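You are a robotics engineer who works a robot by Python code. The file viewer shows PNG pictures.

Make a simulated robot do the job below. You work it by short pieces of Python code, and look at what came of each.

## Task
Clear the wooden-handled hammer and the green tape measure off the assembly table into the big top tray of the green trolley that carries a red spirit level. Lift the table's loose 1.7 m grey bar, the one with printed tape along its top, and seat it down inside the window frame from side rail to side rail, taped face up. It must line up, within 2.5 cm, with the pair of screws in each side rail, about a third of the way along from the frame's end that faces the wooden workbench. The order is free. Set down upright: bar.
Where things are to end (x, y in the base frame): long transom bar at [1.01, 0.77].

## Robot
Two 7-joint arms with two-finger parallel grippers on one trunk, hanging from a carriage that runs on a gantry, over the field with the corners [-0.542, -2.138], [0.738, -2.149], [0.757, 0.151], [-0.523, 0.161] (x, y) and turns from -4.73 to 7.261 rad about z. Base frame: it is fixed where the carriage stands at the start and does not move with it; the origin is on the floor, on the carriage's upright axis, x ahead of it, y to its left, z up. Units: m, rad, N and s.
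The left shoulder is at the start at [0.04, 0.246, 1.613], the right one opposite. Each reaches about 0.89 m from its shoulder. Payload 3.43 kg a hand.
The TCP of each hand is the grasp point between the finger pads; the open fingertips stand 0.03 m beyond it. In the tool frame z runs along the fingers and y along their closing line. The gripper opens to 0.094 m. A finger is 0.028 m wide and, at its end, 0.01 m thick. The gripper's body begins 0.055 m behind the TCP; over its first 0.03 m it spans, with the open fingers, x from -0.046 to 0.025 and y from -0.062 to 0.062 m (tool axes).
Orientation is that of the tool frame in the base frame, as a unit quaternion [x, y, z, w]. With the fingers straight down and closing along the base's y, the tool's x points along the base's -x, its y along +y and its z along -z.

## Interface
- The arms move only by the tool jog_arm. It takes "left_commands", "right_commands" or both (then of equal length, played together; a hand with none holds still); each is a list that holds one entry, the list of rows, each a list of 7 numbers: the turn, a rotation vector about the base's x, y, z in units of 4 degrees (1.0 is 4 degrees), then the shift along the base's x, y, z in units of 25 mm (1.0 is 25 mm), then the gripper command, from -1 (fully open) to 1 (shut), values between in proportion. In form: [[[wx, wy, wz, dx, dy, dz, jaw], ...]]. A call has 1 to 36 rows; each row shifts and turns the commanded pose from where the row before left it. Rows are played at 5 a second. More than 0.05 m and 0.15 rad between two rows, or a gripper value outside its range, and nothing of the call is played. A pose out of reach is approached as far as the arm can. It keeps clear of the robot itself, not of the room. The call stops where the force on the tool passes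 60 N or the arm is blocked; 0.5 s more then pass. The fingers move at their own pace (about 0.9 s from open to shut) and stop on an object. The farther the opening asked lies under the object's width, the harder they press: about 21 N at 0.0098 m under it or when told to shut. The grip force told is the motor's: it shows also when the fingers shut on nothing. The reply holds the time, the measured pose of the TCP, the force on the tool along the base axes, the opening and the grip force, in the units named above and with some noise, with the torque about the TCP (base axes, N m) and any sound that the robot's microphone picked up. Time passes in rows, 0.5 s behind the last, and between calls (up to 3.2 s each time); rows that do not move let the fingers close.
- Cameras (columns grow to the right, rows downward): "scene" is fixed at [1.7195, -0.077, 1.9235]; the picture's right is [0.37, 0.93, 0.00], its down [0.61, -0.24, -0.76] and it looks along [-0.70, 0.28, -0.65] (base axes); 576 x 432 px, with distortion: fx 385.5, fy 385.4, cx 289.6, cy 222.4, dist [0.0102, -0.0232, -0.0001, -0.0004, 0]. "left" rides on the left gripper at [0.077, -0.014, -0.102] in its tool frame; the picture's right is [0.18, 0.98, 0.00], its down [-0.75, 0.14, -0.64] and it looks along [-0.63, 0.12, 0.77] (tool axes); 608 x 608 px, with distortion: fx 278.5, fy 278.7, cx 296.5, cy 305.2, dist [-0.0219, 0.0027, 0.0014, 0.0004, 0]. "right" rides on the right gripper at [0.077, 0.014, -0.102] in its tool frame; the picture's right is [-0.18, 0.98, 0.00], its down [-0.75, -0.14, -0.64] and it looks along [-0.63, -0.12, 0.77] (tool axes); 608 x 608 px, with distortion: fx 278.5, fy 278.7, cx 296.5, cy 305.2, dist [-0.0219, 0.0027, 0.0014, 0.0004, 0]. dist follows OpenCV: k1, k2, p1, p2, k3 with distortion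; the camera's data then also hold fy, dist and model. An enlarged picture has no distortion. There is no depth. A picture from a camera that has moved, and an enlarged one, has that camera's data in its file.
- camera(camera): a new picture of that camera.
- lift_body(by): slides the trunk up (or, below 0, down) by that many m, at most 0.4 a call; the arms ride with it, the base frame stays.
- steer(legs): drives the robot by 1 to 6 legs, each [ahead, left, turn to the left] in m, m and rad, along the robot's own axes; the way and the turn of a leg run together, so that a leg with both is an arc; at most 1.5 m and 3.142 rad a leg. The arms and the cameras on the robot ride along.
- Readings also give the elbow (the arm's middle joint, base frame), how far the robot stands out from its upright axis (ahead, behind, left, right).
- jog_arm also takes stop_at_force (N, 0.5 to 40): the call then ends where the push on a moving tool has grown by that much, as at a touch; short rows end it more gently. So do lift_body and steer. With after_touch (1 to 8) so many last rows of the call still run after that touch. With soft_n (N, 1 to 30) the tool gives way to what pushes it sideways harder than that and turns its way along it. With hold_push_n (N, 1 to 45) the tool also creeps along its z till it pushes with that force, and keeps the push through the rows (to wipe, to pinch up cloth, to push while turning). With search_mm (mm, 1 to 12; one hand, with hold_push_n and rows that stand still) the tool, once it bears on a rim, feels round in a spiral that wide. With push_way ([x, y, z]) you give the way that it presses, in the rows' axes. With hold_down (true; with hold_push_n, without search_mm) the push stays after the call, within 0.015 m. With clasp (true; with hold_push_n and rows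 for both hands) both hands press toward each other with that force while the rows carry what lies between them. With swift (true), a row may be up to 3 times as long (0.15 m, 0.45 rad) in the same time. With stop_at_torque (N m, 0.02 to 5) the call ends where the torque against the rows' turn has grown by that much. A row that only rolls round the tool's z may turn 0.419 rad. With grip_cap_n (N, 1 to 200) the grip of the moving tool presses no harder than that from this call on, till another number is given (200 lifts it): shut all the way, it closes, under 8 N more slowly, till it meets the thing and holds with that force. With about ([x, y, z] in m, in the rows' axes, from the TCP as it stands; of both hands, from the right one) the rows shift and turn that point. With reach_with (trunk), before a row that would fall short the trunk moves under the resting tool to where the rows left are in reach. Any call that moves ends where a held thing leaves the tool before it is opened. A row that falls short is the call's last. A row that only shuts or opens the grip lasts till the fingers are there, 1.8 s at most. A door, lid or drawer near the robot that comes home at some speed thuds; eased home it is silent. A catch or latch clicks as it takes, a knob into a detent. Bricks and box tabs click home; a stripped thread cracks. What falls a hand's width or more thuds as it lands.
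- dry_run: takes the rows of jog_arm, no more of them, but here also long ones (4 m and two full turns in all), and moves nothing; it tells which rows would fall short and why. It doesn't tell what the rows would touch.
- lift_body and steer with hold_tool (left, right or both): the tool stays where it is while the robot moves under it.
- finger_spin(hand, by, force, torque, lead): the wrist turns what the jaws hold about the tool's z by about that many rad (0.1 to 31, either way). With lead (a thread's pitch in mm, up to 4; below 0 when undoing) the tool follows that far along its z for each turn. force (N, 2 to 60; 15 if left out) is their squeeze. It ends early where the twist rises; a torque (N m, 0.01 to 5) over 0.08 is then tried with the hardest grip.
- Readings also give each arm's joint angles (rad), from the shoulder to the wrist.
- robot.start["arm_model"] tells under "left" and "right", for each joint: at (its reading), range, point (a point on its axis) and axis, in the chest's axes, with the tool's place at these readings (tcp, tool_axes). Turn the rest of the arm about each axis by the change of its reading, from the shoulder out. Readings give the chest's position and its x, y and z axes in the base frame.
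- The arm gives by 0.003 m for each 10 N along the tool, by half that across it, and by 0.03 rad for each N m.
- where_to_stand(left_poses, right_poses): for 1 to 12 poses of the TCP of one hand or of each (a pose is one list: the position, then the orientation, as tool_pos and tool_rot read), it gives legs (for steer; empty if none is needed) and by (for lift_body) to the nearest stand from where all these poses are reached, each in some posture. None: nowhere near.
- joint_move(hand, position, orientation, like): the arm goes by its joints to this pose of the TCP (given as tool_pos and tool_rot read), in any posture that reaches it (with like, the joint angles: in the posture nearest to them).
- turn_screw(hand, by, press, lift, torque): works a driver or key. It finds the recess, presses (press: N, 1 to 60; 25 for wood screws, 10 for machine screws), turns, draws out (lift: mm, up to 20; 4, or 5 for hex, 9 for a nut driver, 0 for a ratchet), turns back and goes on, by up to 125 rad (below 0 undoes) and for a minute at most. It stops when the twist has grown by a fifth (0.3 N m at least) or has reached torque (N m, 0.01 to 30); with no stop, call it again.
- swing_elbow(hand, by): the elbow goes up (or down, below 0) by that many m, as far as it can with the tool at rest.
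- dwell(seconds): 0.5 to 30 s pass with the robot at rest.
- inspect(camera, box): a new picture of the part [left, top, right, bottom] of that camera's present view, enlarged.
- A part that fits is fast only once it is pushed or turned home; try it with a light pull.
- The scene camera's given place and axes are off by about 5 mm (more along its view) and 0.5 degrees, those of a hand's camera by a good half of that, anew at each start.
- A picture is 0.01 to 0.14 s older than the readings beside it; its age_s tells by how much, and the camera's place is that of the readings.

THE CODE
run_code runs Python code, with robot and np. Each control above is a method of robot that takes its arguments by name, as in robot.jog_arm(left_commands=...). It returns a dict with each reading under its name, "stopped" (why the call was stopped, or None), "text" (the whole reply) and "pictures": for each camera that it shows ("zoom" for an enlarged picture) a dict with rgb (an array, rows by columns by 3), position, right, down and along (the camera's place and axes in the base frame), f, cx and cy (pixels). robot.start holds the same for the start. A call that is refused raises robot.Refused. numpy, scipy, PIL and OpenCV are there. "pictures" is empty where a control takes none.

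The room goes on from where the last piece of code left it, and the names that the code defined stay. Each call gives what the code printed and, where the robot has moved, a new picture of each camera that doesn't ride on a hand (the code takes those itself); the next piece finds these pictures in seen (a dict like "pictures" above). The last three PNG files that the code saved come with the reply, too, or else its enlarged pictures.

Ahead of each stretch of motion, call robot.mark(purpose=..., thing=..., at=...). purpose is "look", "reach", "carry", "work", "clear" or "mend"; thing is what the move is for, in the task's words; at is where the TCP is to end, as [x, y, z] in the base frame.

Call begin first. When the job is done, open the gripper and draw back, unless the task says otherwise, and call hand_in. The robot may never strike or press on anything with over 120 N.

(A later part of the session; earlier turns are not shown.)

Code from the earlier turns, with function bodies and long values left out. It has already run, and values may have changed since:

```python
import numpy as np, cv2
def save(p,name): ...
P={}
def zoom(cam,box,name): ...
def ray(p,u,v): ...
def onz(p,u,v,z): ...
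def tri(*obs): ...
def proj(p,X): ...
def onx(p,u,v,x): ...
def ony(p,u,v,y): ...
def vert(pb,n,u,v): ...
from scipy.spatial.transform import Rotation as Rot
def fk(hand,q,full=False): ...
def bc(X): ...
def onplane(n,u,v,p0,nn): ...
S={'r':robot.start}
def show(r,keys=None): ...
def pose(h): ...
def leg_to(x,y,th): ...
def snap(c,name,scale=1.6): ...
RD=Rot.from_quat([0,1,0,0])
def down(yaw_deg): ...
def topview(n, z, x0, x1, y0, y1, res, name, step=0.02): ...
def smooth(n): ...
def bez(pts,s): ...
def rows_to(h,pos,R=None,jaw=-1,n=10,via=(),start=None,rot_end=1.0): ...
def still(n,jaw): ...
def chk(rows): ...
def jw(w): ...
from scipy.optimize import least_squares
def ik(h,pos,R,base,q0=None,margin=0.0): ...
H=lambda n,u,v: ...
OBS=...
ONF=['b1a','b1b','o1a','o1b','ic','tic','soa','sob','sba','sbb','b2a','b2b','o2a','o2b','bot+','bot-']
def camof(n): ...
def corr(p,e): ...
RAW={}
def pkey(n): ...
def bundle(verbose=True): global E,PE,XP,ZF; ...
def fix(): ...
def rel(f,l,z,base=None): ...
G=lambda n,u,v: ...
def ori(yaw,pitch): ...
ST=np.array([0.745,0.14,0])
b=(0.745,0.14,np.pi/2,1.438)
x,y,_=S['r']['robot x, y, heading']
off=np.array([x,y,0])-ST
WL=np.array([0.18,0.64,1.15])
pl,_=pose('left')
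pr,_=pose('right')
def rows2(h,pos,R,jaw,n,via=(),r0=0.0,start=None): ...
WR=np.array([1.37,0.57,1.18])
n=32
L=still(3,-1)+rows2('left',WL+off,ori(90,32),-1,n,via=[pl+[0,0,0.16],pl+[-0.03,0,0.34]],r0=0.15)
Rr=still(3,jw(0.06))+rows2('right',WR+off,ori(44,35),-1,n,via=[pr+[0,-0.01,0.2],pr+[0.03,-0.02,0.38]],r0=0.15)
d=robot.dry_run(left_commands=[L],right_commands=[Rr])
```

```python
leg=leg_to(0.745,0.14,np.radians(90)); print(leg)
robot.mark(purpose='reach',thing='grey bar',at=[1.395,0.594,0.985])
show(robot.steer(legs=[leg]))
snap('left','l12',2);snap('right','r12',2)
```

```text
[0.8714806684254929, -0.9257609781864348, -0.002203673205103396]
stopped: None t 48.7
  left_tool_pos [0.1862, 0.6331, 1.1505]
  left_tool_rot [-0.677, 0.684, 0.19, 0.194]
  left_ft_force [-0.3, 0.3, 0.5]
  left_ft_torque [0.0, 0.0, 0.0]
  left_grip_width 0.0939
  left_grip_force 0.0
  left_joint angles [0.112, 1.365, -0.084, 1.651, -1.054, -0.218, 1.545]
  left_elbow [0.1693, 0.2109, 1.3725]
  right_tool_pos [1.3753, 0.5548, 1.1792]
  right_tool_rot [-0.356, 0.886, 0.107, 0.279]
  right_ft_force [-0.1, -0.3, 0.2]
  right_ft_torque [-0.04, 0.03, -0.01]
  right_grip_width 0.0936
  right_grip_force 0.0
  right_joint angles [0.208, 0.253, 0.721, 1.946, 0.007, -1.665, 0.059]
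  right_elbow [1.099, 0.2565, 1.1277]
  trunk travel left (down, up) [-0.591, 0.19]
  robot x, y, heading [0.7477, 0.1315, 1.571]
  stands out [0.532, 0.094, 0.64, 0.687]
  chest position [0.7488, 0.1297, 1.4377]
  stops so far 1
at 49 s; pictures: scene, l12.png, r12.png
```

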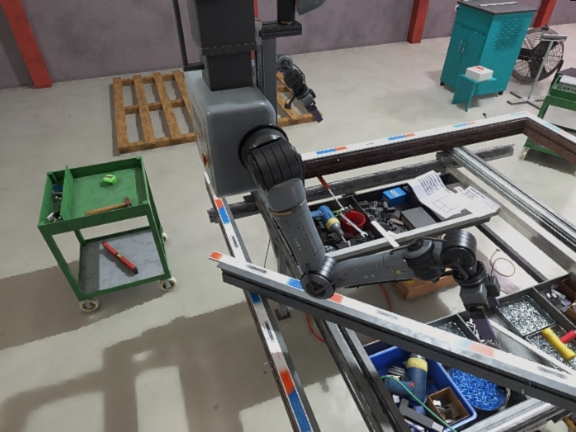

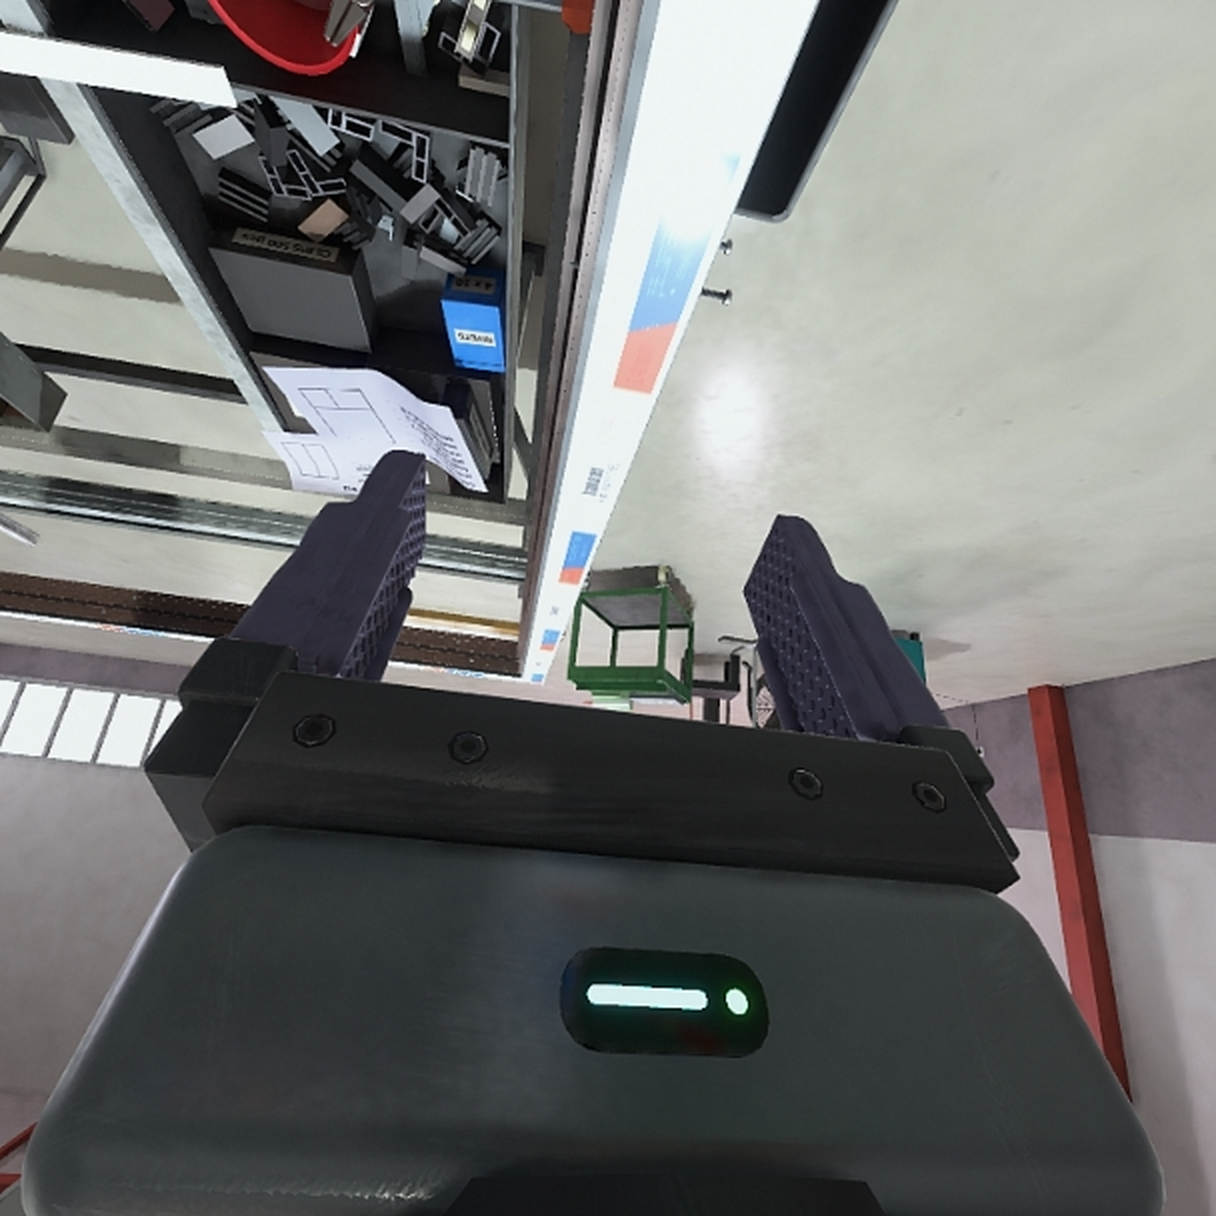

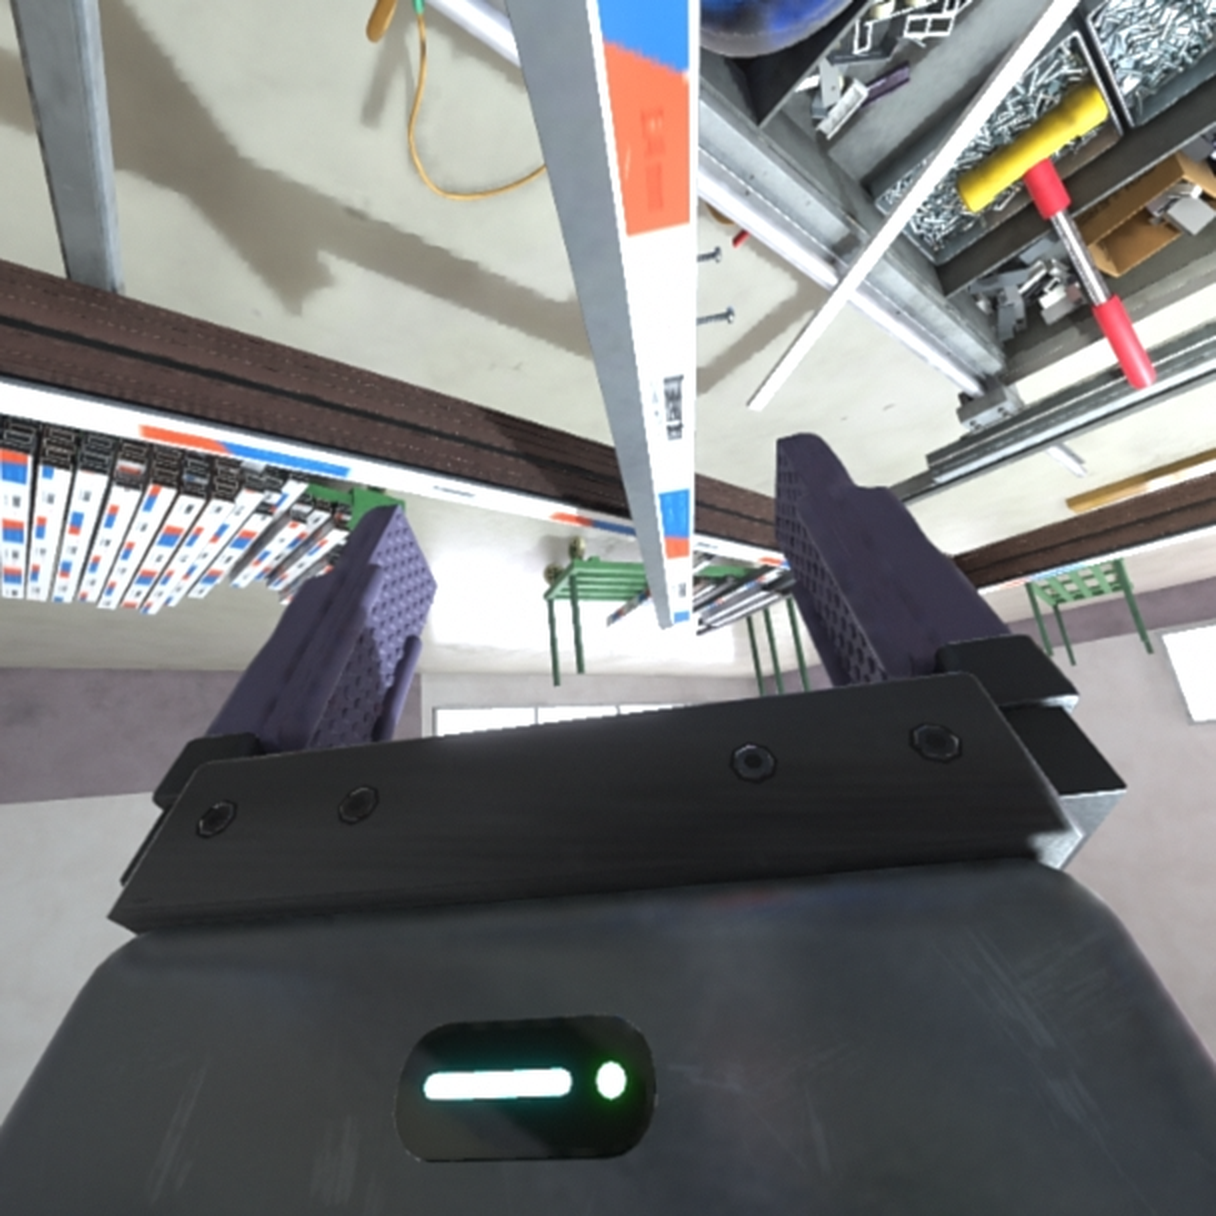

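```python
zoom('right',[295,225,395,325],'zr_farend')
zoom('right',[240,0,420,180],'zr_mid')
zoom('left',[260,90,380,210],'zl_seat')
```

```text
zr_farend (608, 608, 3) {'position': array([1.2776, 0.4818, 1.2184]), 'right': array([-0.5688,  0.817 ,  0.0945]), 'down': array([0.275 , 0.0806, 0.958 ]), 'along': array([ 0.7751,  0.5709, -0.2705]), 'f': 1685.0, 'cx': 9.3, 'cy': 488.1, 'age_s': 0.031}
zr_mid (608, 608, 3) {'position': array([1.2776, 0.4818, 1.2184]), 'right': array([-0.5688,  0.817 ,  0.0945]), 'down': array([0.275 , 0.0806, 0.958 ]), 'along': array([ 0.7751,  0.5709, -0.2705]), 'f': 896.5, 'cx': 193.2, 'cy': 1013.3, 'age_s': 0.031}
zl_seat (608, 608, 3) {'position': array([0.2006, 0.5141, 1.1952]), 'right': array([-0.9843, -0.1465, -0.0982]), 'down': array([-0.1397,  0.3079,  0.9411]), 'along': array([-0.1076,  0.9401, -0.3235]), 'f': 1372.9, 'cx': 186.4, 'cy': 1078.7, 'age_s': 0.034}
at 49 s; pictures: zr_farend.png, zr_mid.png, zl_seat.png
```

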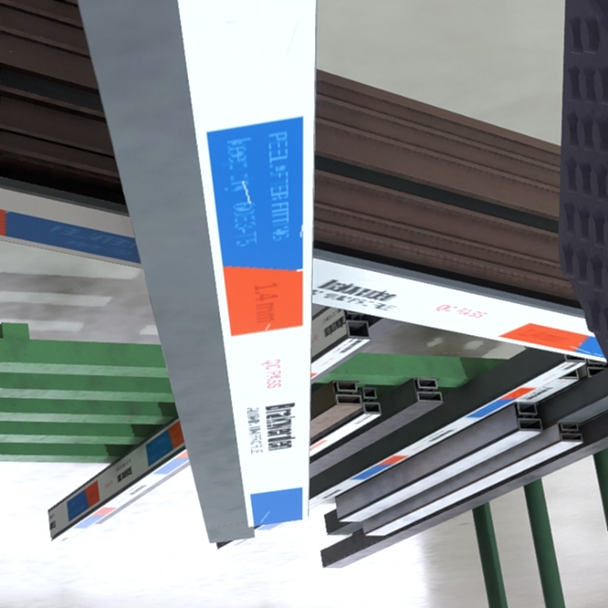

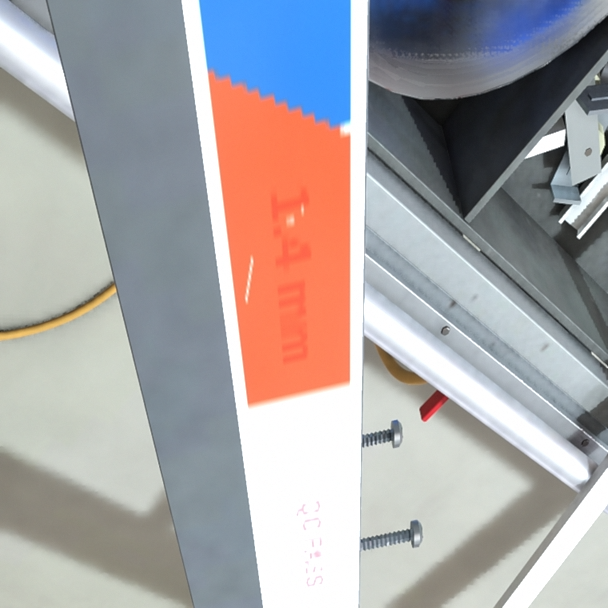

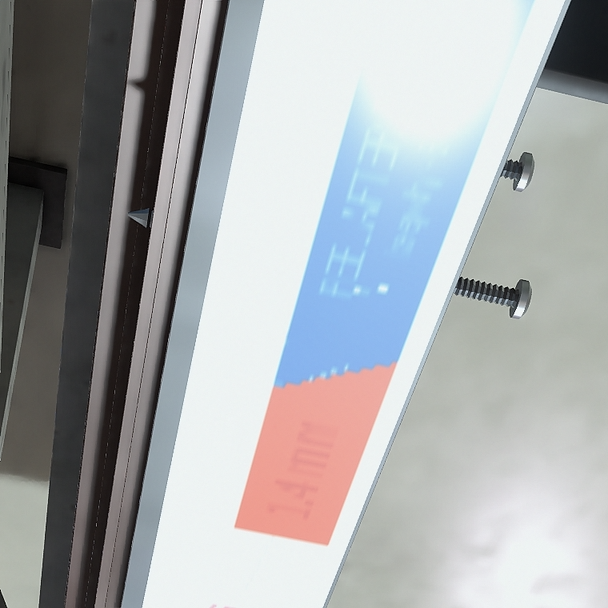

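```python
zoom('right',[40,130,200,290],'zr_farrail')
zoom('right',[320,285,360,325],'zr_fartip')
zoom('left',[120,160,260,300],'zl_paper')
```

```text
zr_farrail (608, 608, 3) {'position': array([1.2776, 0.4818, 1.2184]), 'right': array([-0.5688,  0.817 ,  0.0945]), 'down': array([0.275 , 0.0806, 0.958 ]), 'along': array([ 0.7751,  0.5709, -0.2705]), 'f': 1014.6, 'cx': 960.5, 'cy': 660.3, 'age_s': 0.031}
zr_fartip (608, 608, 3) {'position': array([1.2776, 0.4818, 1.2184]), 'right': array([-0.5688,  0.817 ,  0.0945]), 'down': array([0.275 , 0.0806, 0.958 ]), 'along': array([ 0.7751,  0.5709, -0.2705]), 'f': 4150.3, 'cx': -345.1, 'cy': 307.7, 'age_s': 0.031}
zl_paper (608, 608, 3) {'position': array([0.2006, 0.5141, 1.1952]), 'right': array([-0.9843, -0.1465, -0.0982]), 'down': array([-0.1397,  0.3079,  0.9411]), 'along': array([-0.1076,  0.9401, -0.3235]), 'f': 1184.7, 'cx': 763.2, 'cy': 629.3, 'age_s': 0.034}
at 49 s; pictures: zr_farrail.png, zr_fartip.png, zl_paper.png
```

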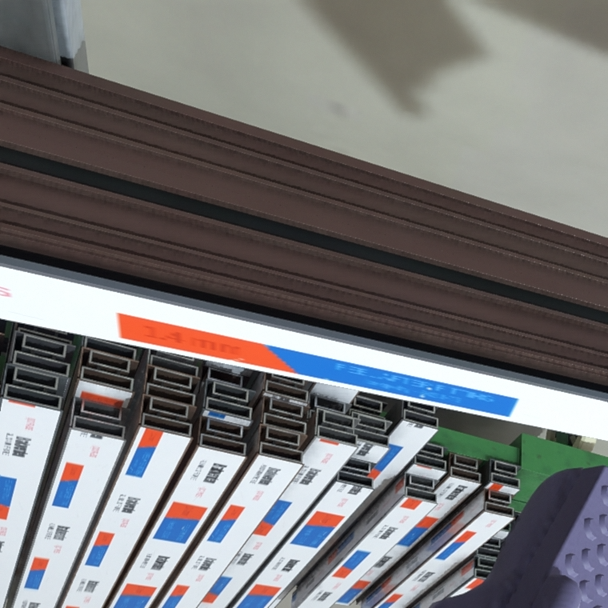

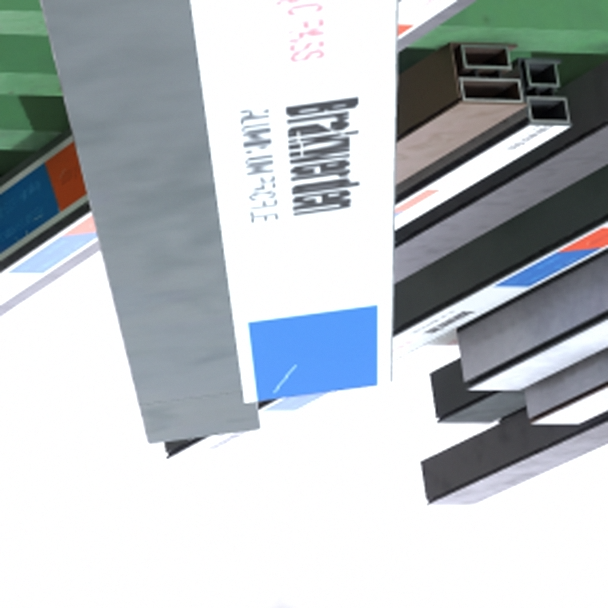

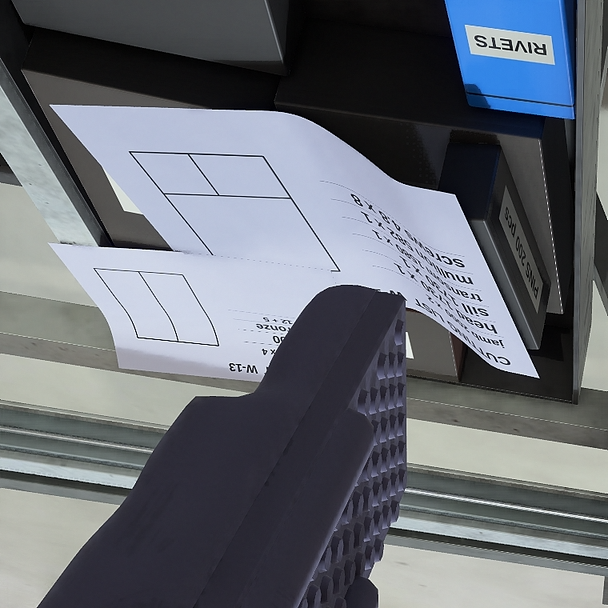

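```python
OBS.update({
'p1ba':[('z_barp1',123,110),('zr_bar11',372,357)],
'p1bb':[('z_barp1',102,146),('zr_bar11',332,362)],
'p1oa':[('z_barp1',441,222),('zr_bar11',381,409)],
'p1ob':[('z_barp1',427,262),('zr_bar11',347,413)],
'p2oa':[('z_barp2',392,208),('zr_mid',349,382),('zr_bar11',395,487)],
'p2ob':[('z_barp2',390,260),('zr_mid',247,406),('zr_bar11',371,490)],
'p3ba':[('zr_farend',303,117),('zr_bar11',400,517)],
'p3bb':[('zr_farend',206,132),('zr_bar11',380,519)],
'fl0':[('z_barend2',110,208),('zr_bar11',244,254)],
'ftip':[('zr_fartip',148,443),('zr_bar11',375,559)],
'es1':[('z_screws',162,213),('zr_bar11',33,183)],
'es2':[('z_screws',165,251),('zr_bar11',37,242)],
'ns1':[('zl_tape1',373,101),('zl_seat',523,172),('zl_tape3',368,172)],
'ns2':[('zl_tape1',448,172),('zl_seat',520,299),('zl_tape3',370,183)],
})
OBS['o2a'].append(('zl_seat',328,546));OBS['o2b'].append(('zl_seat',234,528))
OBS['bot+'].append(('zr_bar11',262,73));OBS['bot-'].append(('zr_bar11',335,62))
OBS['sbb']=OBS['sbb'][:-1]
ONB=['lipa','lipb','p1ba','p1bb','p1oa','p1ob','p2oa','p2ob','p3ba','p3bb','fl0','ftip']
def bundle(verbose=True):
    global E,XP,ZF,ZB,PE
    for n in P:
        if n not in RAW: RAW[n]=P[n]
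    names=list(OBS); used=sorted({o[0] for k in names for o in OBS[k]})
    keys=sorted({pkey(n) for n in used if camof(n)})
    X0=np.array([onz(*OBS[k][0],0.999) if k in ONB else (onz(*OBS[k][0],0.9) if k in ONF else tri(*OBS[k])[0]) for k in names])
    sig=np.array([[.005,.005,.008,.008,.008,.008],[.003,.003,.004,.005,.005,.005],[.003,.003,.004,.005,.005,.005]]); sp=np.array([.0008]*3+[.0015]*3)
    nk=len(keys)
    def f(v,det=False):
        e=v[:18].reshape(3,6); pe=v[18:18+6*nk].reshape(nk,6); X=v[20+6*nk:].reshape(-1,3); zf=v[18+6*nk]; zb=v[19+6*nk]
        C={n:corr(RAW[n],e[camof(n)]+(pe[keys.index(pkey(n))] if camof(n) else 0)) for n in used}
        r=[(e/sig).ravel(),(pe/sp).ravel()]
        for k,x in zip(names,X):
            for n,u,w in OBS[k]:
                d=(proj(C[n],x)-[u,w])/(1.2 if n[0]=='z' else 0.7); r.append(d)
                if det and np.abs(d).max()>2.2: print('  res',k,n,d)
            if k in ONF: r.append([(x[2]-zf)/0.0005])
            if k in ONB: r.append([(x[2]-zb)/0.0003])
        return np.concatenate(r)
    s=least_squares(f,np.r_[np.zeros(18+6*nk),0.9,0.999,X0.ravel()],loss='soft_l1',x_scale=0.005,max_nfev=40)
    v=s.x; E=v[:18].reshape(3,6); PE=dict(zip(keys,v[18:18+6*nk].reshape(nk,6))); ZF=v[18+6*nk]; ZB=v[19+6*nk]; XP=dict(zip(names,v[20+6*nk:].reshape(-1,3)))
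    f(v,True); fix()
    print('cost',s.cost,'zf',ZF,'zb',ZB); print(E)
    if verbose:
        for k in XP: print(k,XP[k])
bundle()
d=XP['ftip']-XP['fl0']; ang=np.arctan2(d[1],d[0]); print('bar yaw',np.degrees(ang))
bu=np.array([np.cos(ang),np.sin(ang),0]); bn=np.array([np.sin(ang),-np.cos(ang),0]); B0=XP['lipa']*[1,1,0]
for k in ONB+['bot+','bot-']: print(k,bc(XP[k]))
for n,u,v,l in [('z_barend2',171,93,'p0 orange end'),('zr_farend',302,325,'p3 orange end'),('zr_fartip',377,306,'p4 blue start'),('zr_fartip',377,385,'tape end'),('zr_fartip',142,402,'flange seam'),('zr_fartip',259,429,'lip inner corner'),('zr_mid',365,300,'-n edge'),('zr_mid',118,300,'+n edge')]:
    print(l,bc(onz(n,u,v,ZB)))
print('far rail inner',[onz(n,u,v,ZF) for n,u,v in [('zr_farrail',0,254),('zr_farrail',600,396),('zr_farend',0,181),('zr_farend',314,252),('zr_farend',580,310)]])
print('far rail tape edge',[onz(n,u,v,ZF) for n,u,v in [('zr_farrail',0,265),('zr_farrail',600,403),('zr_farend',0,188),('zr_farend',314,257),('zr_farend',580,317)]])
print('far rail outer',[onz(n,u,v,ZF) for n,u,v in [('zr_farrail',0,319),('zr_farrail',600,438),('zr_farend',0,240),('zr_farend',314,303),('zr_farend',580,358)]])
print('far rail bottom',[onz(n,u,v,0.80) for n,u,v in [('zr_farrail',0,46),('zr_farrail',607,239),('zr_farend',317,69),('zr_farend',560,147)]])
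print('near rail inner',[onz('zl_seat',u,v,ZF) for u,v in [(229,0),(124,607)]],'tape',[onz('zl_seat',u,v,ZF) for u,v in [(264,0),(145,607)]],'outer',[onz('zl_seat',u,v,ZF) for u,v in [(571,0),(328,607)]])
print('screw tip',onz('zl_seat',128,215,0.868),onz('zl_seat',128,215,0.85))
```

```text
res es1 zr_bar11 [16.5978  0.3024]
  res es2 zr_bar11 [-15.2126  -0.2887]
cost 74.05141262585953 zf 0.8996003981654395 zb 0.9969935744292188
[[ 0.0053  0.0003  0.0031  0.0024 -0.0046 -0.0076]
 [-0.0028  0.0002 -0.0041  0.0004  0.0043  0.0009]
 [ 0.0022 -0.0005  0.006  -0.0054  0.0007 -0.0015]]
b1a [0.1324 0.2546 0.8997]
b1b [0.1618 0.254  0.8997]
o1a [0.1332 0.4301 0.8995]
o1b [0.163  0.4304 0.8995]
ic [0.191  0.1542 0.8995]
tic [0.1842 0.1356 0.8997]
soa [0.3504 0.1062 0.8997]
sob [0.3498 0.1309 0.8996]
sba [0.5253 0.1051 0.8994]
sbb [0.5251 0.1296 0.8996]
b2a [0.1349 0.6795 0.8997]
b2b [0.1649 0.6793 0.8997]
o2a [0.1363 0.8541 0.8993]
o2b [0.1659 0.854  0.8995]
lipa [0.7635 0.0257 0.9969]
lipb [ 0.7887 -0.0004  0.9972]
bot+ [0.8215 0.0299 0.8994]
bot- [0.7947 0.0559 0.9   ]
c1 [0.1263 0.7681 0.9382]
c2 [0.126 0.784 0.938]
c3 [0.1791 0.7684 0.9376]
c4 [0.1794 0.784  0.9377]
h1 [0.519  0.3431 0.8226]
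h2 [0.5465 0.3417 0.8219]
h3 [0.5198 0.3852 0.8217]
h4 [0.5465 0.3849 0.8218]
ts1 [0.7399 0.3469 0.8015]
ts2 [0.7745 0.3444 0.8009]
ts3 [0.8189 0.342  0.801 ]
fs1 [0.3463 2.0387 0.8652]
fs2 [0.3872 2.0321 0.8188]
p1ba [0.9686 0.2224 0.9971]
p1bb [0.9877 0.2033 0.9971]
p1oa [1.0937 0.3447 0.9969]
p1ob [1.1136 0.3267 0.997 ]
p2oa [1.3963 0.6429 0.997 ]
p2ob [1.4156 0.6237 0.9969]
p3ba [1.575  0.8187 0.997 ]
p3bb [1.5939 0.7989 0.997 ]
fl0 [0.8368 0.0158 0.9969]
ftip [1.9863 1.1471 0.997 ]
es1 [1.1261 0.0749 0.8328]
es2 [1.1673 0.066  0.8653]
ns1 [0.1031 0.7806 0.8236]
ns2 [0.1033 0.7803 0.8713]
bar yaw 44.54025645875433
lipa [0.     0.     0.9969]
lipb [-0.0003  0.0363  0.9972]
p1ba [0.2842 0.0037 0.9971]
p1bb [0.2844 0.0307 0.9971]
p1oa [0.4591 0.0042 0.9969]
p1ob [0.4607 0.0311 0.997 ]
p2oa [0.884  0.0039 0.997 ]
p2ob [0.8843 0.0312 0.9969]
p3ba [1.1346 0.004  0.997 ]
p3bb [1.1342 0.0314 0.997 ]
fl0 [0.0453 0.0585 0.9969]
ftip [1.6581 0.0585 0.997 ]
bot+ [0.0443 0.0377 0.8994]
bot- [0.0435 0.0004 0.9   ]
p0 orange end [0.0351 0.0039 0.997 ]
p3 orange end [1.3074 0.0044 0.997 ]
p4 blue start [1.5565 0.0044 0.997 ]
tape end [1.6292 0.0045 0.997 ]
flange seam [1.6158 0.0576 0.997 ]
lip inner corner [1.6586 0.0322 0.997 ]
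-n edge [0.8634 0.0001 0.997 ]
+n edge [0.8494 0.0581 0.997 ]
far rail inner [array([1.7991, 0.3868, 0.8996]), array([1.8054, 0.6376, 0.8996]), array([1.8055, 0.8841, 0.8996]), array([1.8064, 1.0727, 0.8996]), array([1.805 , 1.2805, 0.8996])]
far rail tape edge [array([1.8078, 0.3858, 0.8996]), array([1.8129, 0.6398, 0.8996]), array([1.8111, 0.888 , 0.8996]), array([1.811 , 1.0773, 0.8996]), array([1.8124, 1.2904, 0.8996])]
far rail outer [array([1.8543, 0.3801, 0.8996]), array([1.8533, 0.6514, 0.8996]), array([1.8562, 0.9191, 0.8996]), array([1.8568, 1.1229, 0.8996]), array([1.8595, 1.3533, 0.8996])]
far rail bottom [array([1.794 , 0.3759, 0.8   ]), array([1.7966, 0.639 , 0.8   ]), array([1.7981, 1.0863, 0.8   ]), array([1.8003, 1.285 , 0.8   ])]
near rail inner [array([0.1947, 0.7045, 0.8996]), array([0.1951, 0.9004, 0.8996])] tape [array([0.1878, 0.7029, 0.8996]), array([0.1882, 0.8984, 0.8996])] outer [array([0.1279, 0.69  , 0.8996]), array([0.129 , 0.8818, 0.8996])]
screw tip [0.2103 0.7827 0.868 ] [0.2107 0.7975 0.85  ]
at 49 s; pictures: none, as the robot has not moved
```

```python
OBS['es1']=[('z_screws',162,213),('zr_bar11',37,242)];OBS['es2']=[('z_screws',165,251),('zr_bar11',33,183)]
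bundle(False)
d=XP['ftip']-XP['fl0']; ang=np.arctan2(d[1],d[0]); print('bar yaw',np.degrees(ang))
bu=np.array([np.cos(ang),np.sin(ang),0]); bn=np.array([np.sin(ang),-np.cos(ang),0]); B0=XP['lipa']*[1,1,0]
for k in ONB+['bot+','bot-']: print(k,bc(XP[k]))
for k in ['es1','es2','ns1','ns2','ic','b1b','o1b','b2b','o2b']: print(k,XP[k])
for n,u,v,l in [('zr_farend',302,325,'p3 orange end'),('zr_fartip',377,306,'p4 blue start'),('zr_fartip',377,385,'tape end'),('zr_fartip',142,402,'flange seam'),('zr_fartip',259,429,'lip inner corner')]:
    print(l,bc(onz(n,u,v,ZB)))
print(P['zl_seat']['position'])
for z in [0.9,0.86,0.80]:
    print(z,[onz('zl_seat',u,215,z)[0].round(4) for u in [193,169,150,130,106,82]])
c=proj('r12',[1.81,0.77,0.86]); print(c)
zoom('right',[int(c[0]-40),int(c[1]-40),int(c[0]+40),int(c[1]+40)],'zr_farseat')
zoom('left',[245,285,305,345],'zl_railend')
zoom('left',[272,112,312,152],'zl_ribs')
```

```text
cost 43.29409225575368 zf 0.8994796504098542 zb 0.9968689244654434
[[ 0.0048  0.0002  0.0029  0.0023 -0.0044 -0.0076]
 [-0.0028  0.0002 -0.004   0.0004  0.0042  0.0009]
 [ 0.0021 -0.0006  0.0061 -0.0055  0.0007 -0.0014]]
bar yaw 44.54063707433466
lipa [0.     0.     0.9967]
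lipb [-0.0003  0.0363  0.9971]
p1ba [0.2842 0.0037 0.9969]
p1bb [0.2844 0.0307 0.9969]
p1oa [0.4592 0.0042 0.9968]
p1ob [0.4607 0.0311 0.9968]
p2oa [0.8842 0.0039 0.9969]
p2ob [0.8845 0.0313 0.9968]
p3ba [1.1349 0.004  0.9969]
p3bb [1.1344 0.0314 0.9969]
fl0 [0.0453 0.0585 0.9968]
ftip [1.6586 0.0585 0.9969]
bot+ [0.0443 0.0377 0.8993]
bot- [0.0435 0.0004 0.8999]
es1 [1.1471 0.0702 0.8719]
es2 [1.1467 0.0701 0.8251]
ns1 [0.1031 0.7807 0.8235]
ns2 [0.1033 0.7803 0.8712]
ic [0.191  0.1542 0.8994]
b1b [0.1617 0.254  0.8996]
o1b [0.163  0.4304 0.8994]
b2b [0.1649 0.6794 0.8996]
o2b [0.1659 0.8541 0.8994]
p3 orange end [1.3077 0.0044 0.9969]
p4 blue start [1.5569 0.0044 0.9969]
tape end [1.6296 0.0045 0.9969]
flange seam [1.6162 0.0576 0.9969]
lip inner corner [1.659  0.0322 0.9969]
[0.2039 0.5109 1.1974]
0.9 [np.float64(0.1946), np.float64(0.2001), np.float64(0.2046), np.float64(0.2092), np.float64(0.2149), np.float64(0.2205)]
0.86 [np.float64(0.1933), np.float64(0.1996), np.float64(0.2046), np.float64(0.2099), np.float64(0.2163), np.float64(0.2227)]
0.8 [np.float64(0.1914), np.float64(0.1989), np.float64(0.2048), np.float64(0.211), np.float64(0.2185), np.float64(0.2261)]
[253.4773 231.6763]
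zr_farseat (608, 608, 3) {'position': array([1.2776, 0.4818, 1.2184]), 'right': array([-0.5688,  0.817 ,  0.0945]), 'down': array([0.275 , 0.0806, 0.958 ]), 'along': array([ 0.7751,  0.5709, -0.2705]), 'f': 2095.0, 'cx': 633.4, 'cy': 865.0, 'age_s': 0.031}
zl_railend (608, 608, 3) {'position': array([0.2006, 0.5141, 1.1952]), 'right': array([-0.9843, -0.1465, -0.0982]), 'down': array([-0.1397,  0.3079,  0.9411]), 'along': array([-0.1076,  0.9401, -0.3235]), 'f': 2820.3, 'cx': 521.8, 'cy': 204.8, 'age_s': 0.034}
zl_ribs (608, 608, 3) {'position': array([0.2006, 0.5141, 1.1952]), 'right': array([-0.9843, -0.1465, -0.0982]), 'down': array([-0.1397,  0.3079,  0.9411]), 'along': array([-0.1076,  0.9401, -0.3235]), 'f': 4107.1, 'cx': 371.7, 'cy': 2885.3, 'age_s': 0.034}
at 49 s; pictures: zr_farseat.png, zl_railend.png, zl_ribs.png
```

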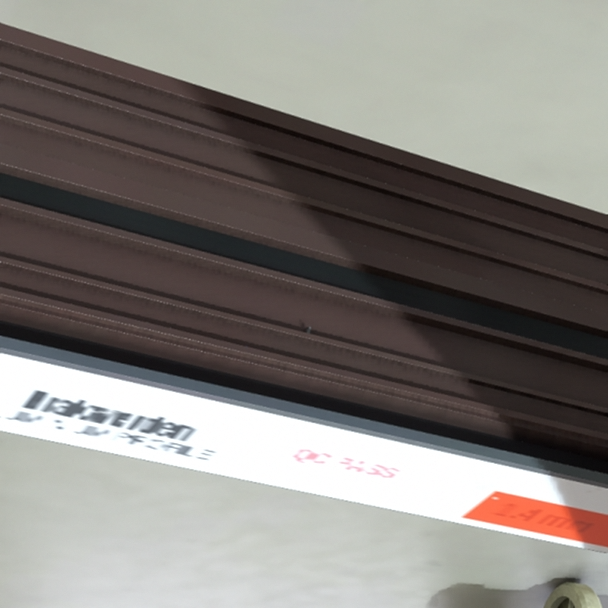

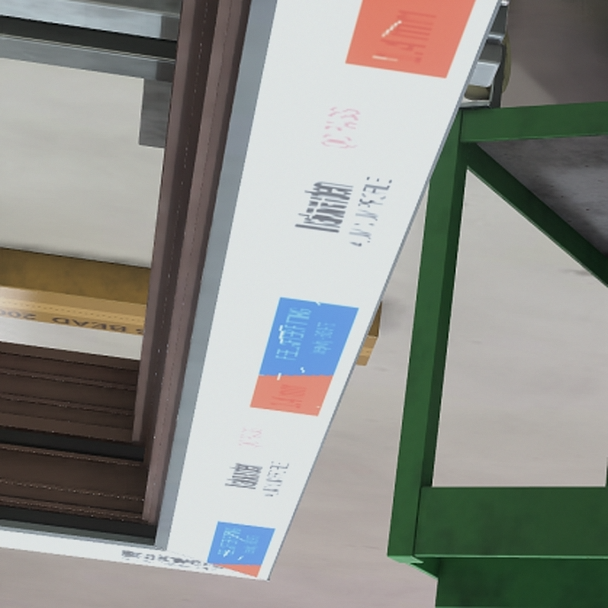

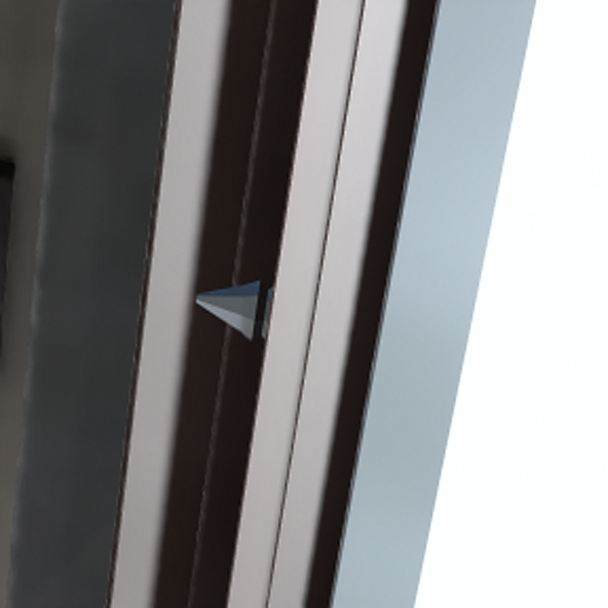

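```python
fix()
print('far screw',onx('zr_farseat',305,325,1.803),onz('zr_farseat',305,325,0.871))
print('near foot (scene)',onx('z_tape',0,407,0.217),onx('z_tape',575,285,0.2205),onx('z_corner',210,249,0.215))
print('near foot (left)',[onz('zl_ribs',146,300,z) for z in (0.80,0.82,0.85)],onz('zl_railend',132,442,0.80),onz('zl_railend',141,360,0.80))
print('l6 foot',[onz(*G('l6',u,v),0.81) for u,v in [(100,92),(450,168),(800,250)]],'top',[onz(*G('l6',u,v),ZF) for u,v in [(100,22),(450,95),(800,183)]])
print('far foot',[onz('zr_farseat',300,117,z) for z in (0.795,0.80)],'top',onz('zr_farseat',300,410,ZF),onz('zr_farseat',300,404,ZF-0.003))
GP=B0+0.832*bu+0.029*bn+[0,0,0.989]; yaw0=np.degrees(ang); print(GP,yaw0)
PIT=10
pre=GP+[0,0,0.065]
A=rows_to('right',pre,ori(yaw0,PIT),-1,8)
B=rows_to('right',GP,None,-1,3,start=(pre,RD))
up=GP+[0,0,0.025]; C=rows_to('right',up,None,-1,2,start=(GP,RD))
FP=np.array([1.010,0.765,up[2]]); D=rows_to('right',FP,ori(-0.37,PIT),-1,14,start=(up,ori(yaw0,PIT)))
F=rows_to('right',FP-[0,0,0.125],None,-1,6,start=(FP,RD))
print(robot.dry_run(right_commands=[A+B+C+D+F])['text'])
b=(0.7488,0.1297,1.571,1.4377);q=None
for p_,y_ in [(pre,yaw0),(GP,yaw0),(up,yaw0),((up+FP)/2,yaw0/2),(FP,0),(FP-[0,0,0.12],0)]:
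    o=ik('right',p_,ori(y_,PIT),b,q0=q);q=o[0];print(o)
```

```text
far screw [1.803  0.7646 0.8703] [1.8019 0.7641 0.871 ]
near foot (scene) [0.217  0.5099 0.8023] [0.2205 1.0679 0.8015] [0.215  0.1747 0.8035]
near foot (left) [array([0.217 , 0.8398, 0.8   ]), array([0.2163, 0.8232, 0.82  ]), array([0.2154, 0.7984, 0.85  ])] [0.2261 2.2047 0.8   ] [0.2251 2.0093 0.8   ]
l6 foot [array([0.2163, 0.3787, 0.81  ]), array([0.2173, 0.5558, 0.81  ]), array([0.2172, 0.7727, 0.81  ])] top [array([0.1923, 0.4397, 0.8995]), array([0.1906, 0.5493, 0.8995]), array([0.1901, 0.6823, 0.8995])]
far foot [array([1.8019, 0.7666, 0.795 ]), array([1.7957, 0.7633, 0.8   ])] top [1.8048 0.7621 0.8995] [1.8063 0.763  0.8965]
[1.3767 0.5885 0.989 ] 44.54063707433466
every row is in reach
(array([ 0.36,  0.32,  0.67,  1.43, -0.  , -1.74,  0.06]), 0.0, array([1.119, 0.304, 1.151]))
(array([ 0.33,  0.3 ,  0.68,  1.3 ,  0.  , -1.57,  0.06]), 0.0, array([1.112, 0.296, 1.144]))
(array([ 0.34,  0.3 ,  0.68,  1.36,  0.  , -1.64,  0.06]), 0.0, array([1.114, 0.298, 1.146]))
(array([ 0.37,  0.25,  0.1 ,  1.4 ,  0.32, -1.72,  0.69]), 0.0, array([1.082, 0.319, 1.144]))
(array([ 0.71,  0.06, -0.3 ,  0.96,  0.54, -1.69,  1.22]), 0.0, array([1.004, 0.412, 1.199]))
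(array([ 0.8 , -0.03, -0.14,  0.44,  0.29, -1.25,  1.41]), 0.0, array([0.981, 0.435, 1.225]))
at 49 s; pictures: scene
```

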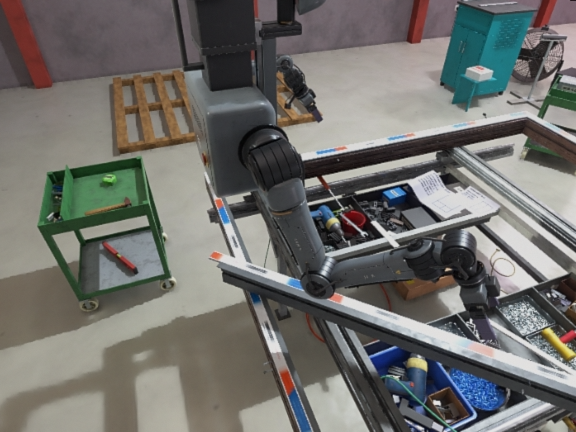

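```python
robot.mark(purpose='reach',thing='grey bar',at=[float(v) for v in GP])
print(chk(A))
show(robot.jog_arm(right_commands=[A]))
snap('right','r13',2); fix()
```

```text
(8, np.float64(0.0273), np.float64(0.091))
stopped: None t 50.6
  left_tool_pos [0.1862, 0.6332, 1.1505]
  left_tool_rot [-0.677, 0.684, 0.19, 0.194]
  left_ft_force [-0.1, 0.3, -0.6]
  left_ft_torque [0.01, 0.01, -0.02]
  left_grip_width 0.0939
  left_grip_force 0.1
  left_joint angles [0.112, 1.365, -0.084, 1.651, -1.054, -0.218, 1.545]
  left_elbow [0.1693, 0.2109, 1.3725]
  right_tool_pos [1.3774, 0.5882, 1.0533]
  right_tool_rot [-0.378, 0.922, 0.032, 0.08]
  right_ft_force [0.0, -0.5, -0.3]
  right_ft_torque [-0.01, 0.01, -0.01]
  right_grip_width 0.0936
  right_grip_force 0.0
  right_joint angles [0.36, 0.321, 0.668, 1.428, 0.005, -1.733, 0.059]
  right_elbow [1.1208, 0.3044, 1.1508]
  right joints allow a turn about the tool's z of [4.014, -4.189]
  trunk travel left (down, up) [-0.591, 0.19]
  robot x, y, heading [0.7478, 0.1317, 1.571]
  stands out [0.532, 0.094, 0.64, 0.683]
  chest position [0.7489, 0.1298, 1.4377]
  stops so far 1
at 51 s; pictures: scene, r13.png
```

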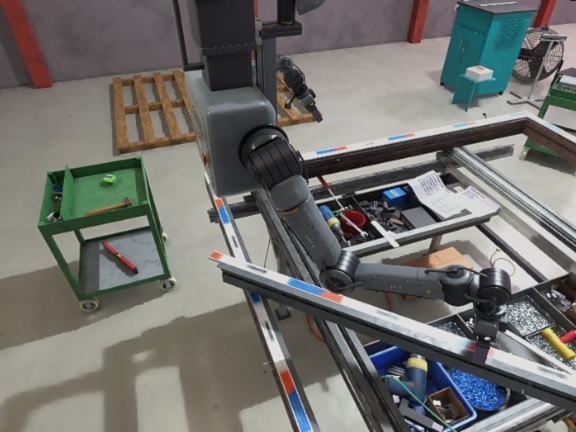

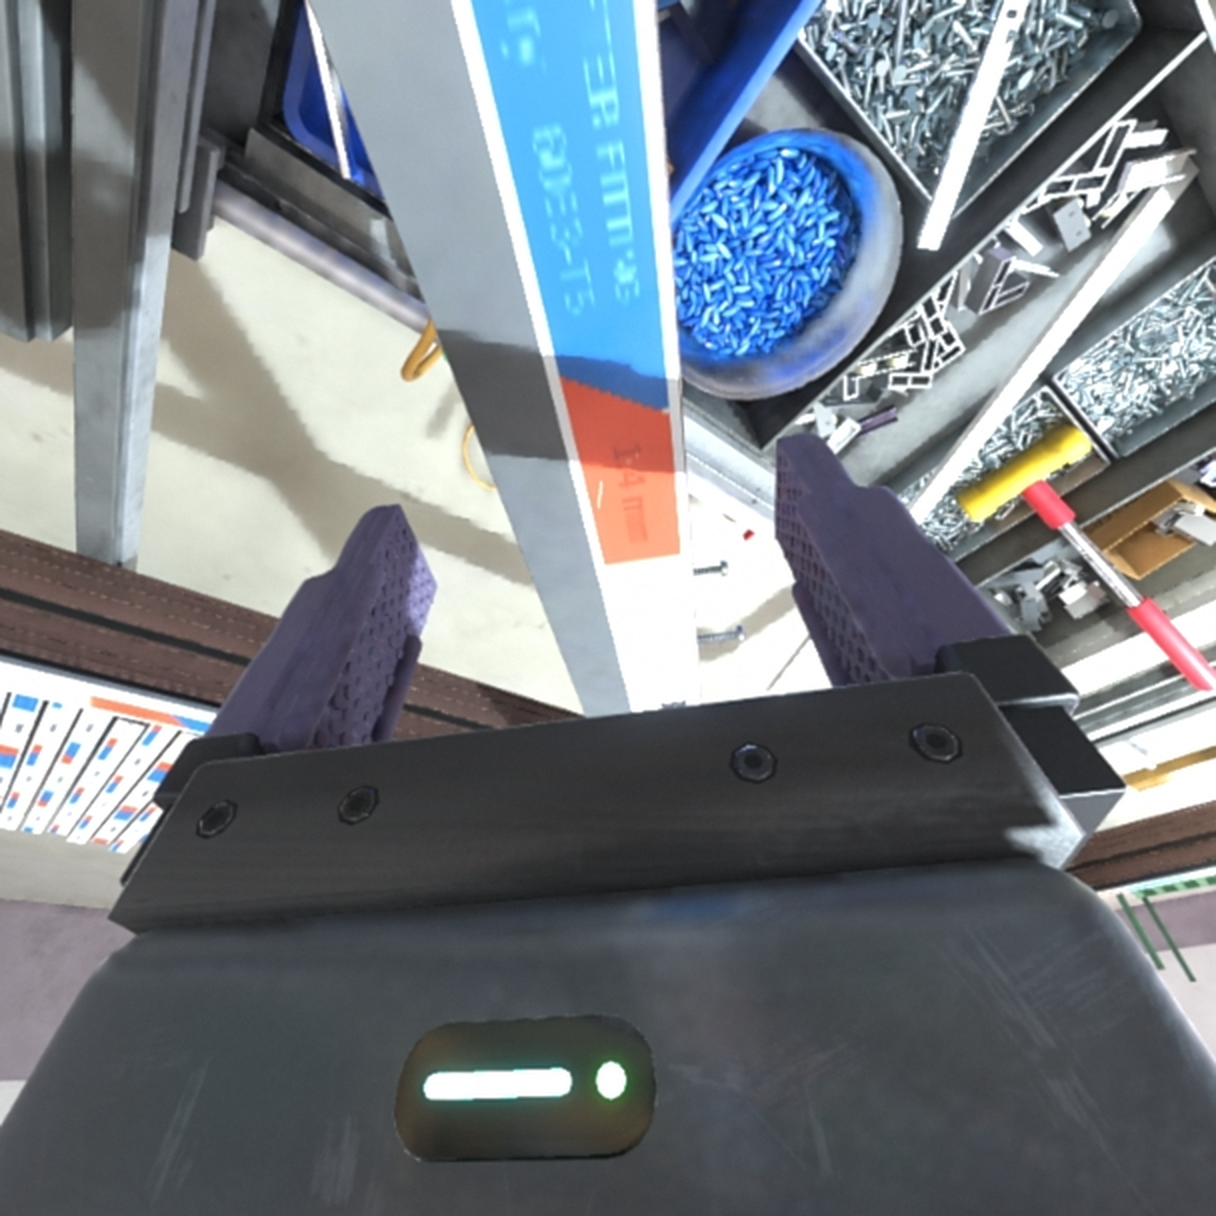

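```python
for u,v,l in [(679,554,'p2oa'),(606,564,'p2ob'),(308,0,'+n'),(585,716,'+n'),(657,0,'-n'),(696,640,'-n')]:
    print(l,bc(onz(*H('r13',u,v),ZB)))
print(bc(tri(H('r13',679,554),('zr_mid',349,382),('z_barp2',392,208))[0]))
print('far foot',[onz(*H('r13',u,v),0.80) for u,v in [(0,528),(270,607),(560,714)]],'tape edge',[onz(*H('r13',u,v),ZF) for u,v in [(0,660),(215,708)]])
print(bc(pose('right')[0]))
# finger check in tool frame
pp,RR=pose('right'); M=RR.as_matrix()
for u,v,s_ in [(400,506,-1),(436,585,-1),(778,439,1),(777,535,1)]:
    X=onplane(*H('r13',u,v),pp+M[:,1]*0.0468*s_,M[:,1]); print(M.T@(X-pp))
```

```text
p2oa [0.8849 0.0042 0.9969]
p2ob [0.8845 0.0302 0.9969]
+n [0.739  0.0581 0.9969]
+n [0.9902 0.0582 0.9969]
-n [ 0.75   -0.0005  0.9969]
-n [0.9374 0.0002 0.9969]
[0.8839 0.0041 0.9975]
far foot [array([1.7952, 0.3212, 0.8   ]), array([1.7849, 0.518 , 0.8   ]), array([1.8127, 0.8482, 0.8   ])] tape edge [array([1.8083, 0.3712, 0.8995]), array([1.8019, 0.5107, 0.8995])]
[0.8323 0.0297 1.0533]
[ 0.0107 -0.0468  0.0301]
[-0.0157 -0.0468  0.0299]
[0.0169 0.0468 0.0189]
[-0.0072  0.0468  0.0173]
at 51 s; pictures: none, as the robot has not moved
```

```python
B=rows_to('right',GP,None,-1,6,start=(pre,RD))
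robot.mark(purpose='reach',thing='grey bar',at=[float(v) for v in GP])
def showr(r):
    S['r']=r; print('stopped:',r['stopped'],'t',r.get('t'))
    for k in r:
        if k.startswith('right') or 'sound' in k or 'heard' in k or k.startswith('chest p'): print(' ',k,r[k])
showr(robot.jog_arm(right_commands=[B+still(5,1)]))
snap('right','r14',1.5); zoom('scene',[205,240,265,285],'z_be14')
if S['r']['stopped'] is None and 0.05<S['r']['right_grip_width']<0.065:
    robot.mark(purpose='carry',thing='grey bar',at=[1.008,0.762,0.895])
    showr(robot.jog_arm(right_commands=[rows_to('right',GP+[0,0,0.02],None,1,7,start=(GP,RD))+still(2,1)]))
    snap('right','r15',1.5); zoom('scene',[205,240,265,285],'z_be15')
    print(S['r']['text'])
```

```text
stopped: None t 53.8
  right_tool_pos [1.3783, 0.5874, 0.9883]
  right_tool_rot [-0.377, 0.922, 0.034, 0.08]
  right_ft_force [2.1, -4.4, 1.4]
  right_mean force [1.11, -3.31, 1.01]
  right_ft_torque [-0.12, 0.13, 0.22]
  right_grip_width 0.0625
  right_grip_force 21.0
  right_joint angles [0.332, 0.295, 0.681, 1.3, 0.007, -1.566, 0.054]
  right_elbow [1.1133, 0.2983, 1.1465]
  right joints allow a turn about the tool's z of [5.585, -4.887]
  chest position [0.749, 0.1294, 1.4377]
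z_be14 (435, 576, 3) {'position': array([ 1.7195, -0.077 ,  1.9235]), 'right': array([0.3657, 0.9307, 0.    ]), 'down': array([ 0.6084, -0.239 , -0.7568]), 'along': array([-0.7044,  0.2767, -0.6536]), 'f': 3704.8, 'cx': 812.3, 'cy': -167.7, 'age_s': 0.03}
stopped: None t 56.2
  right_tool_pos [1.3778, 0.5863, 1.0077]
  right_tool_rot [-0.378, 0.922, 0.033, 0.082]
  right_ft_force [0.3, -3.8, -6.5]
  right_mean force [0.19, -3.48, -8.87]
  right_ft_torque [-0.02, -0.02, 0.04]
  right_grip_width 0.0578
  right_grip_force 20.8
  right_joint angles [0.335, 0.302, 0.677, 1.346, 0.009, -1.614, 0.054]
  right_elbow [1.1128, 0.2962, 1.1455]
  right joints allow a turn about the tool's z of [5.585, -4.887]
  chest position [0.7484, 0.1292, 1.4389]
z_be15 (435, 576, 3) {'position': array([ 1.7195, -0.077 ,  1.9235]), 'right': array([0.3657, 0.9307, 0.    ]), 'down': array([ 0.6084, -0.239 , -0.7568]), 'along': array([-0.7044,  0.2767, -0.6536]), 'f': 3704.8, 'cx': 812.3, 'cy': -167.7, 'age_s': 0.021}
t: 56.2
left_tool_pos: [0.1875, 0.6336, 1.15]
left_tool_rot: [-0.677, 0.685, 0.189, 0.194]
left_ft_force: [-0.1, 0.6, 0.1]
left_mean force: [-0.15, 0.0, -0.24]
left_ft_torque: [0.03, -0.02, 0.0]
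left_grip_width: 0.0939
left_grip_force: 0.1
left_joint angles: [0.112, 1.365, -0.084, 1.651, -1.054, -0.218, 1.545]
left_elbow: [0.1693, 0.2109, 1.3725]
right_tool_pos: [1.3778, 0.5863, 1.0077]
right_tool_rot: [-0.378, 0.922, 0.033, 0.082]
right_ft_force: [0.3, -3.8, -6.5]
right_mean force: [0.19, -3.48, -8.87]
right_ft_torque: [-0.02, -0.02, 0.04]
right_grip_width: 0.0578
right_grip_force: 20.8
right_joint angles: [0.335, 0.302, 0.677, 1.346, 0.009, -1.614, 0.054]
right_elbow: [1.1128, 0.2962, 1.1455]
right joints allow a turn about the tool's z of: [5.585, -4.887]
trunk travel left (down, up): [-0.591, 0.19]
robot x, y, heading: [0.7479, 0.1316, 1.571]
stands out: [0.531, 0.094, 0.641, 0.673]
chest position: [0.7484, 0.1292, 1.4389]
chest axes: [[0.0002, 1.0, -0.0008], [-1.0, 0.0002, 0.0004], [0.0004, 0.0008, 1.0]]
stops so far: 1
at 56 s; pictures: scene, z_be14.png, r15.png, z_be15.png
```

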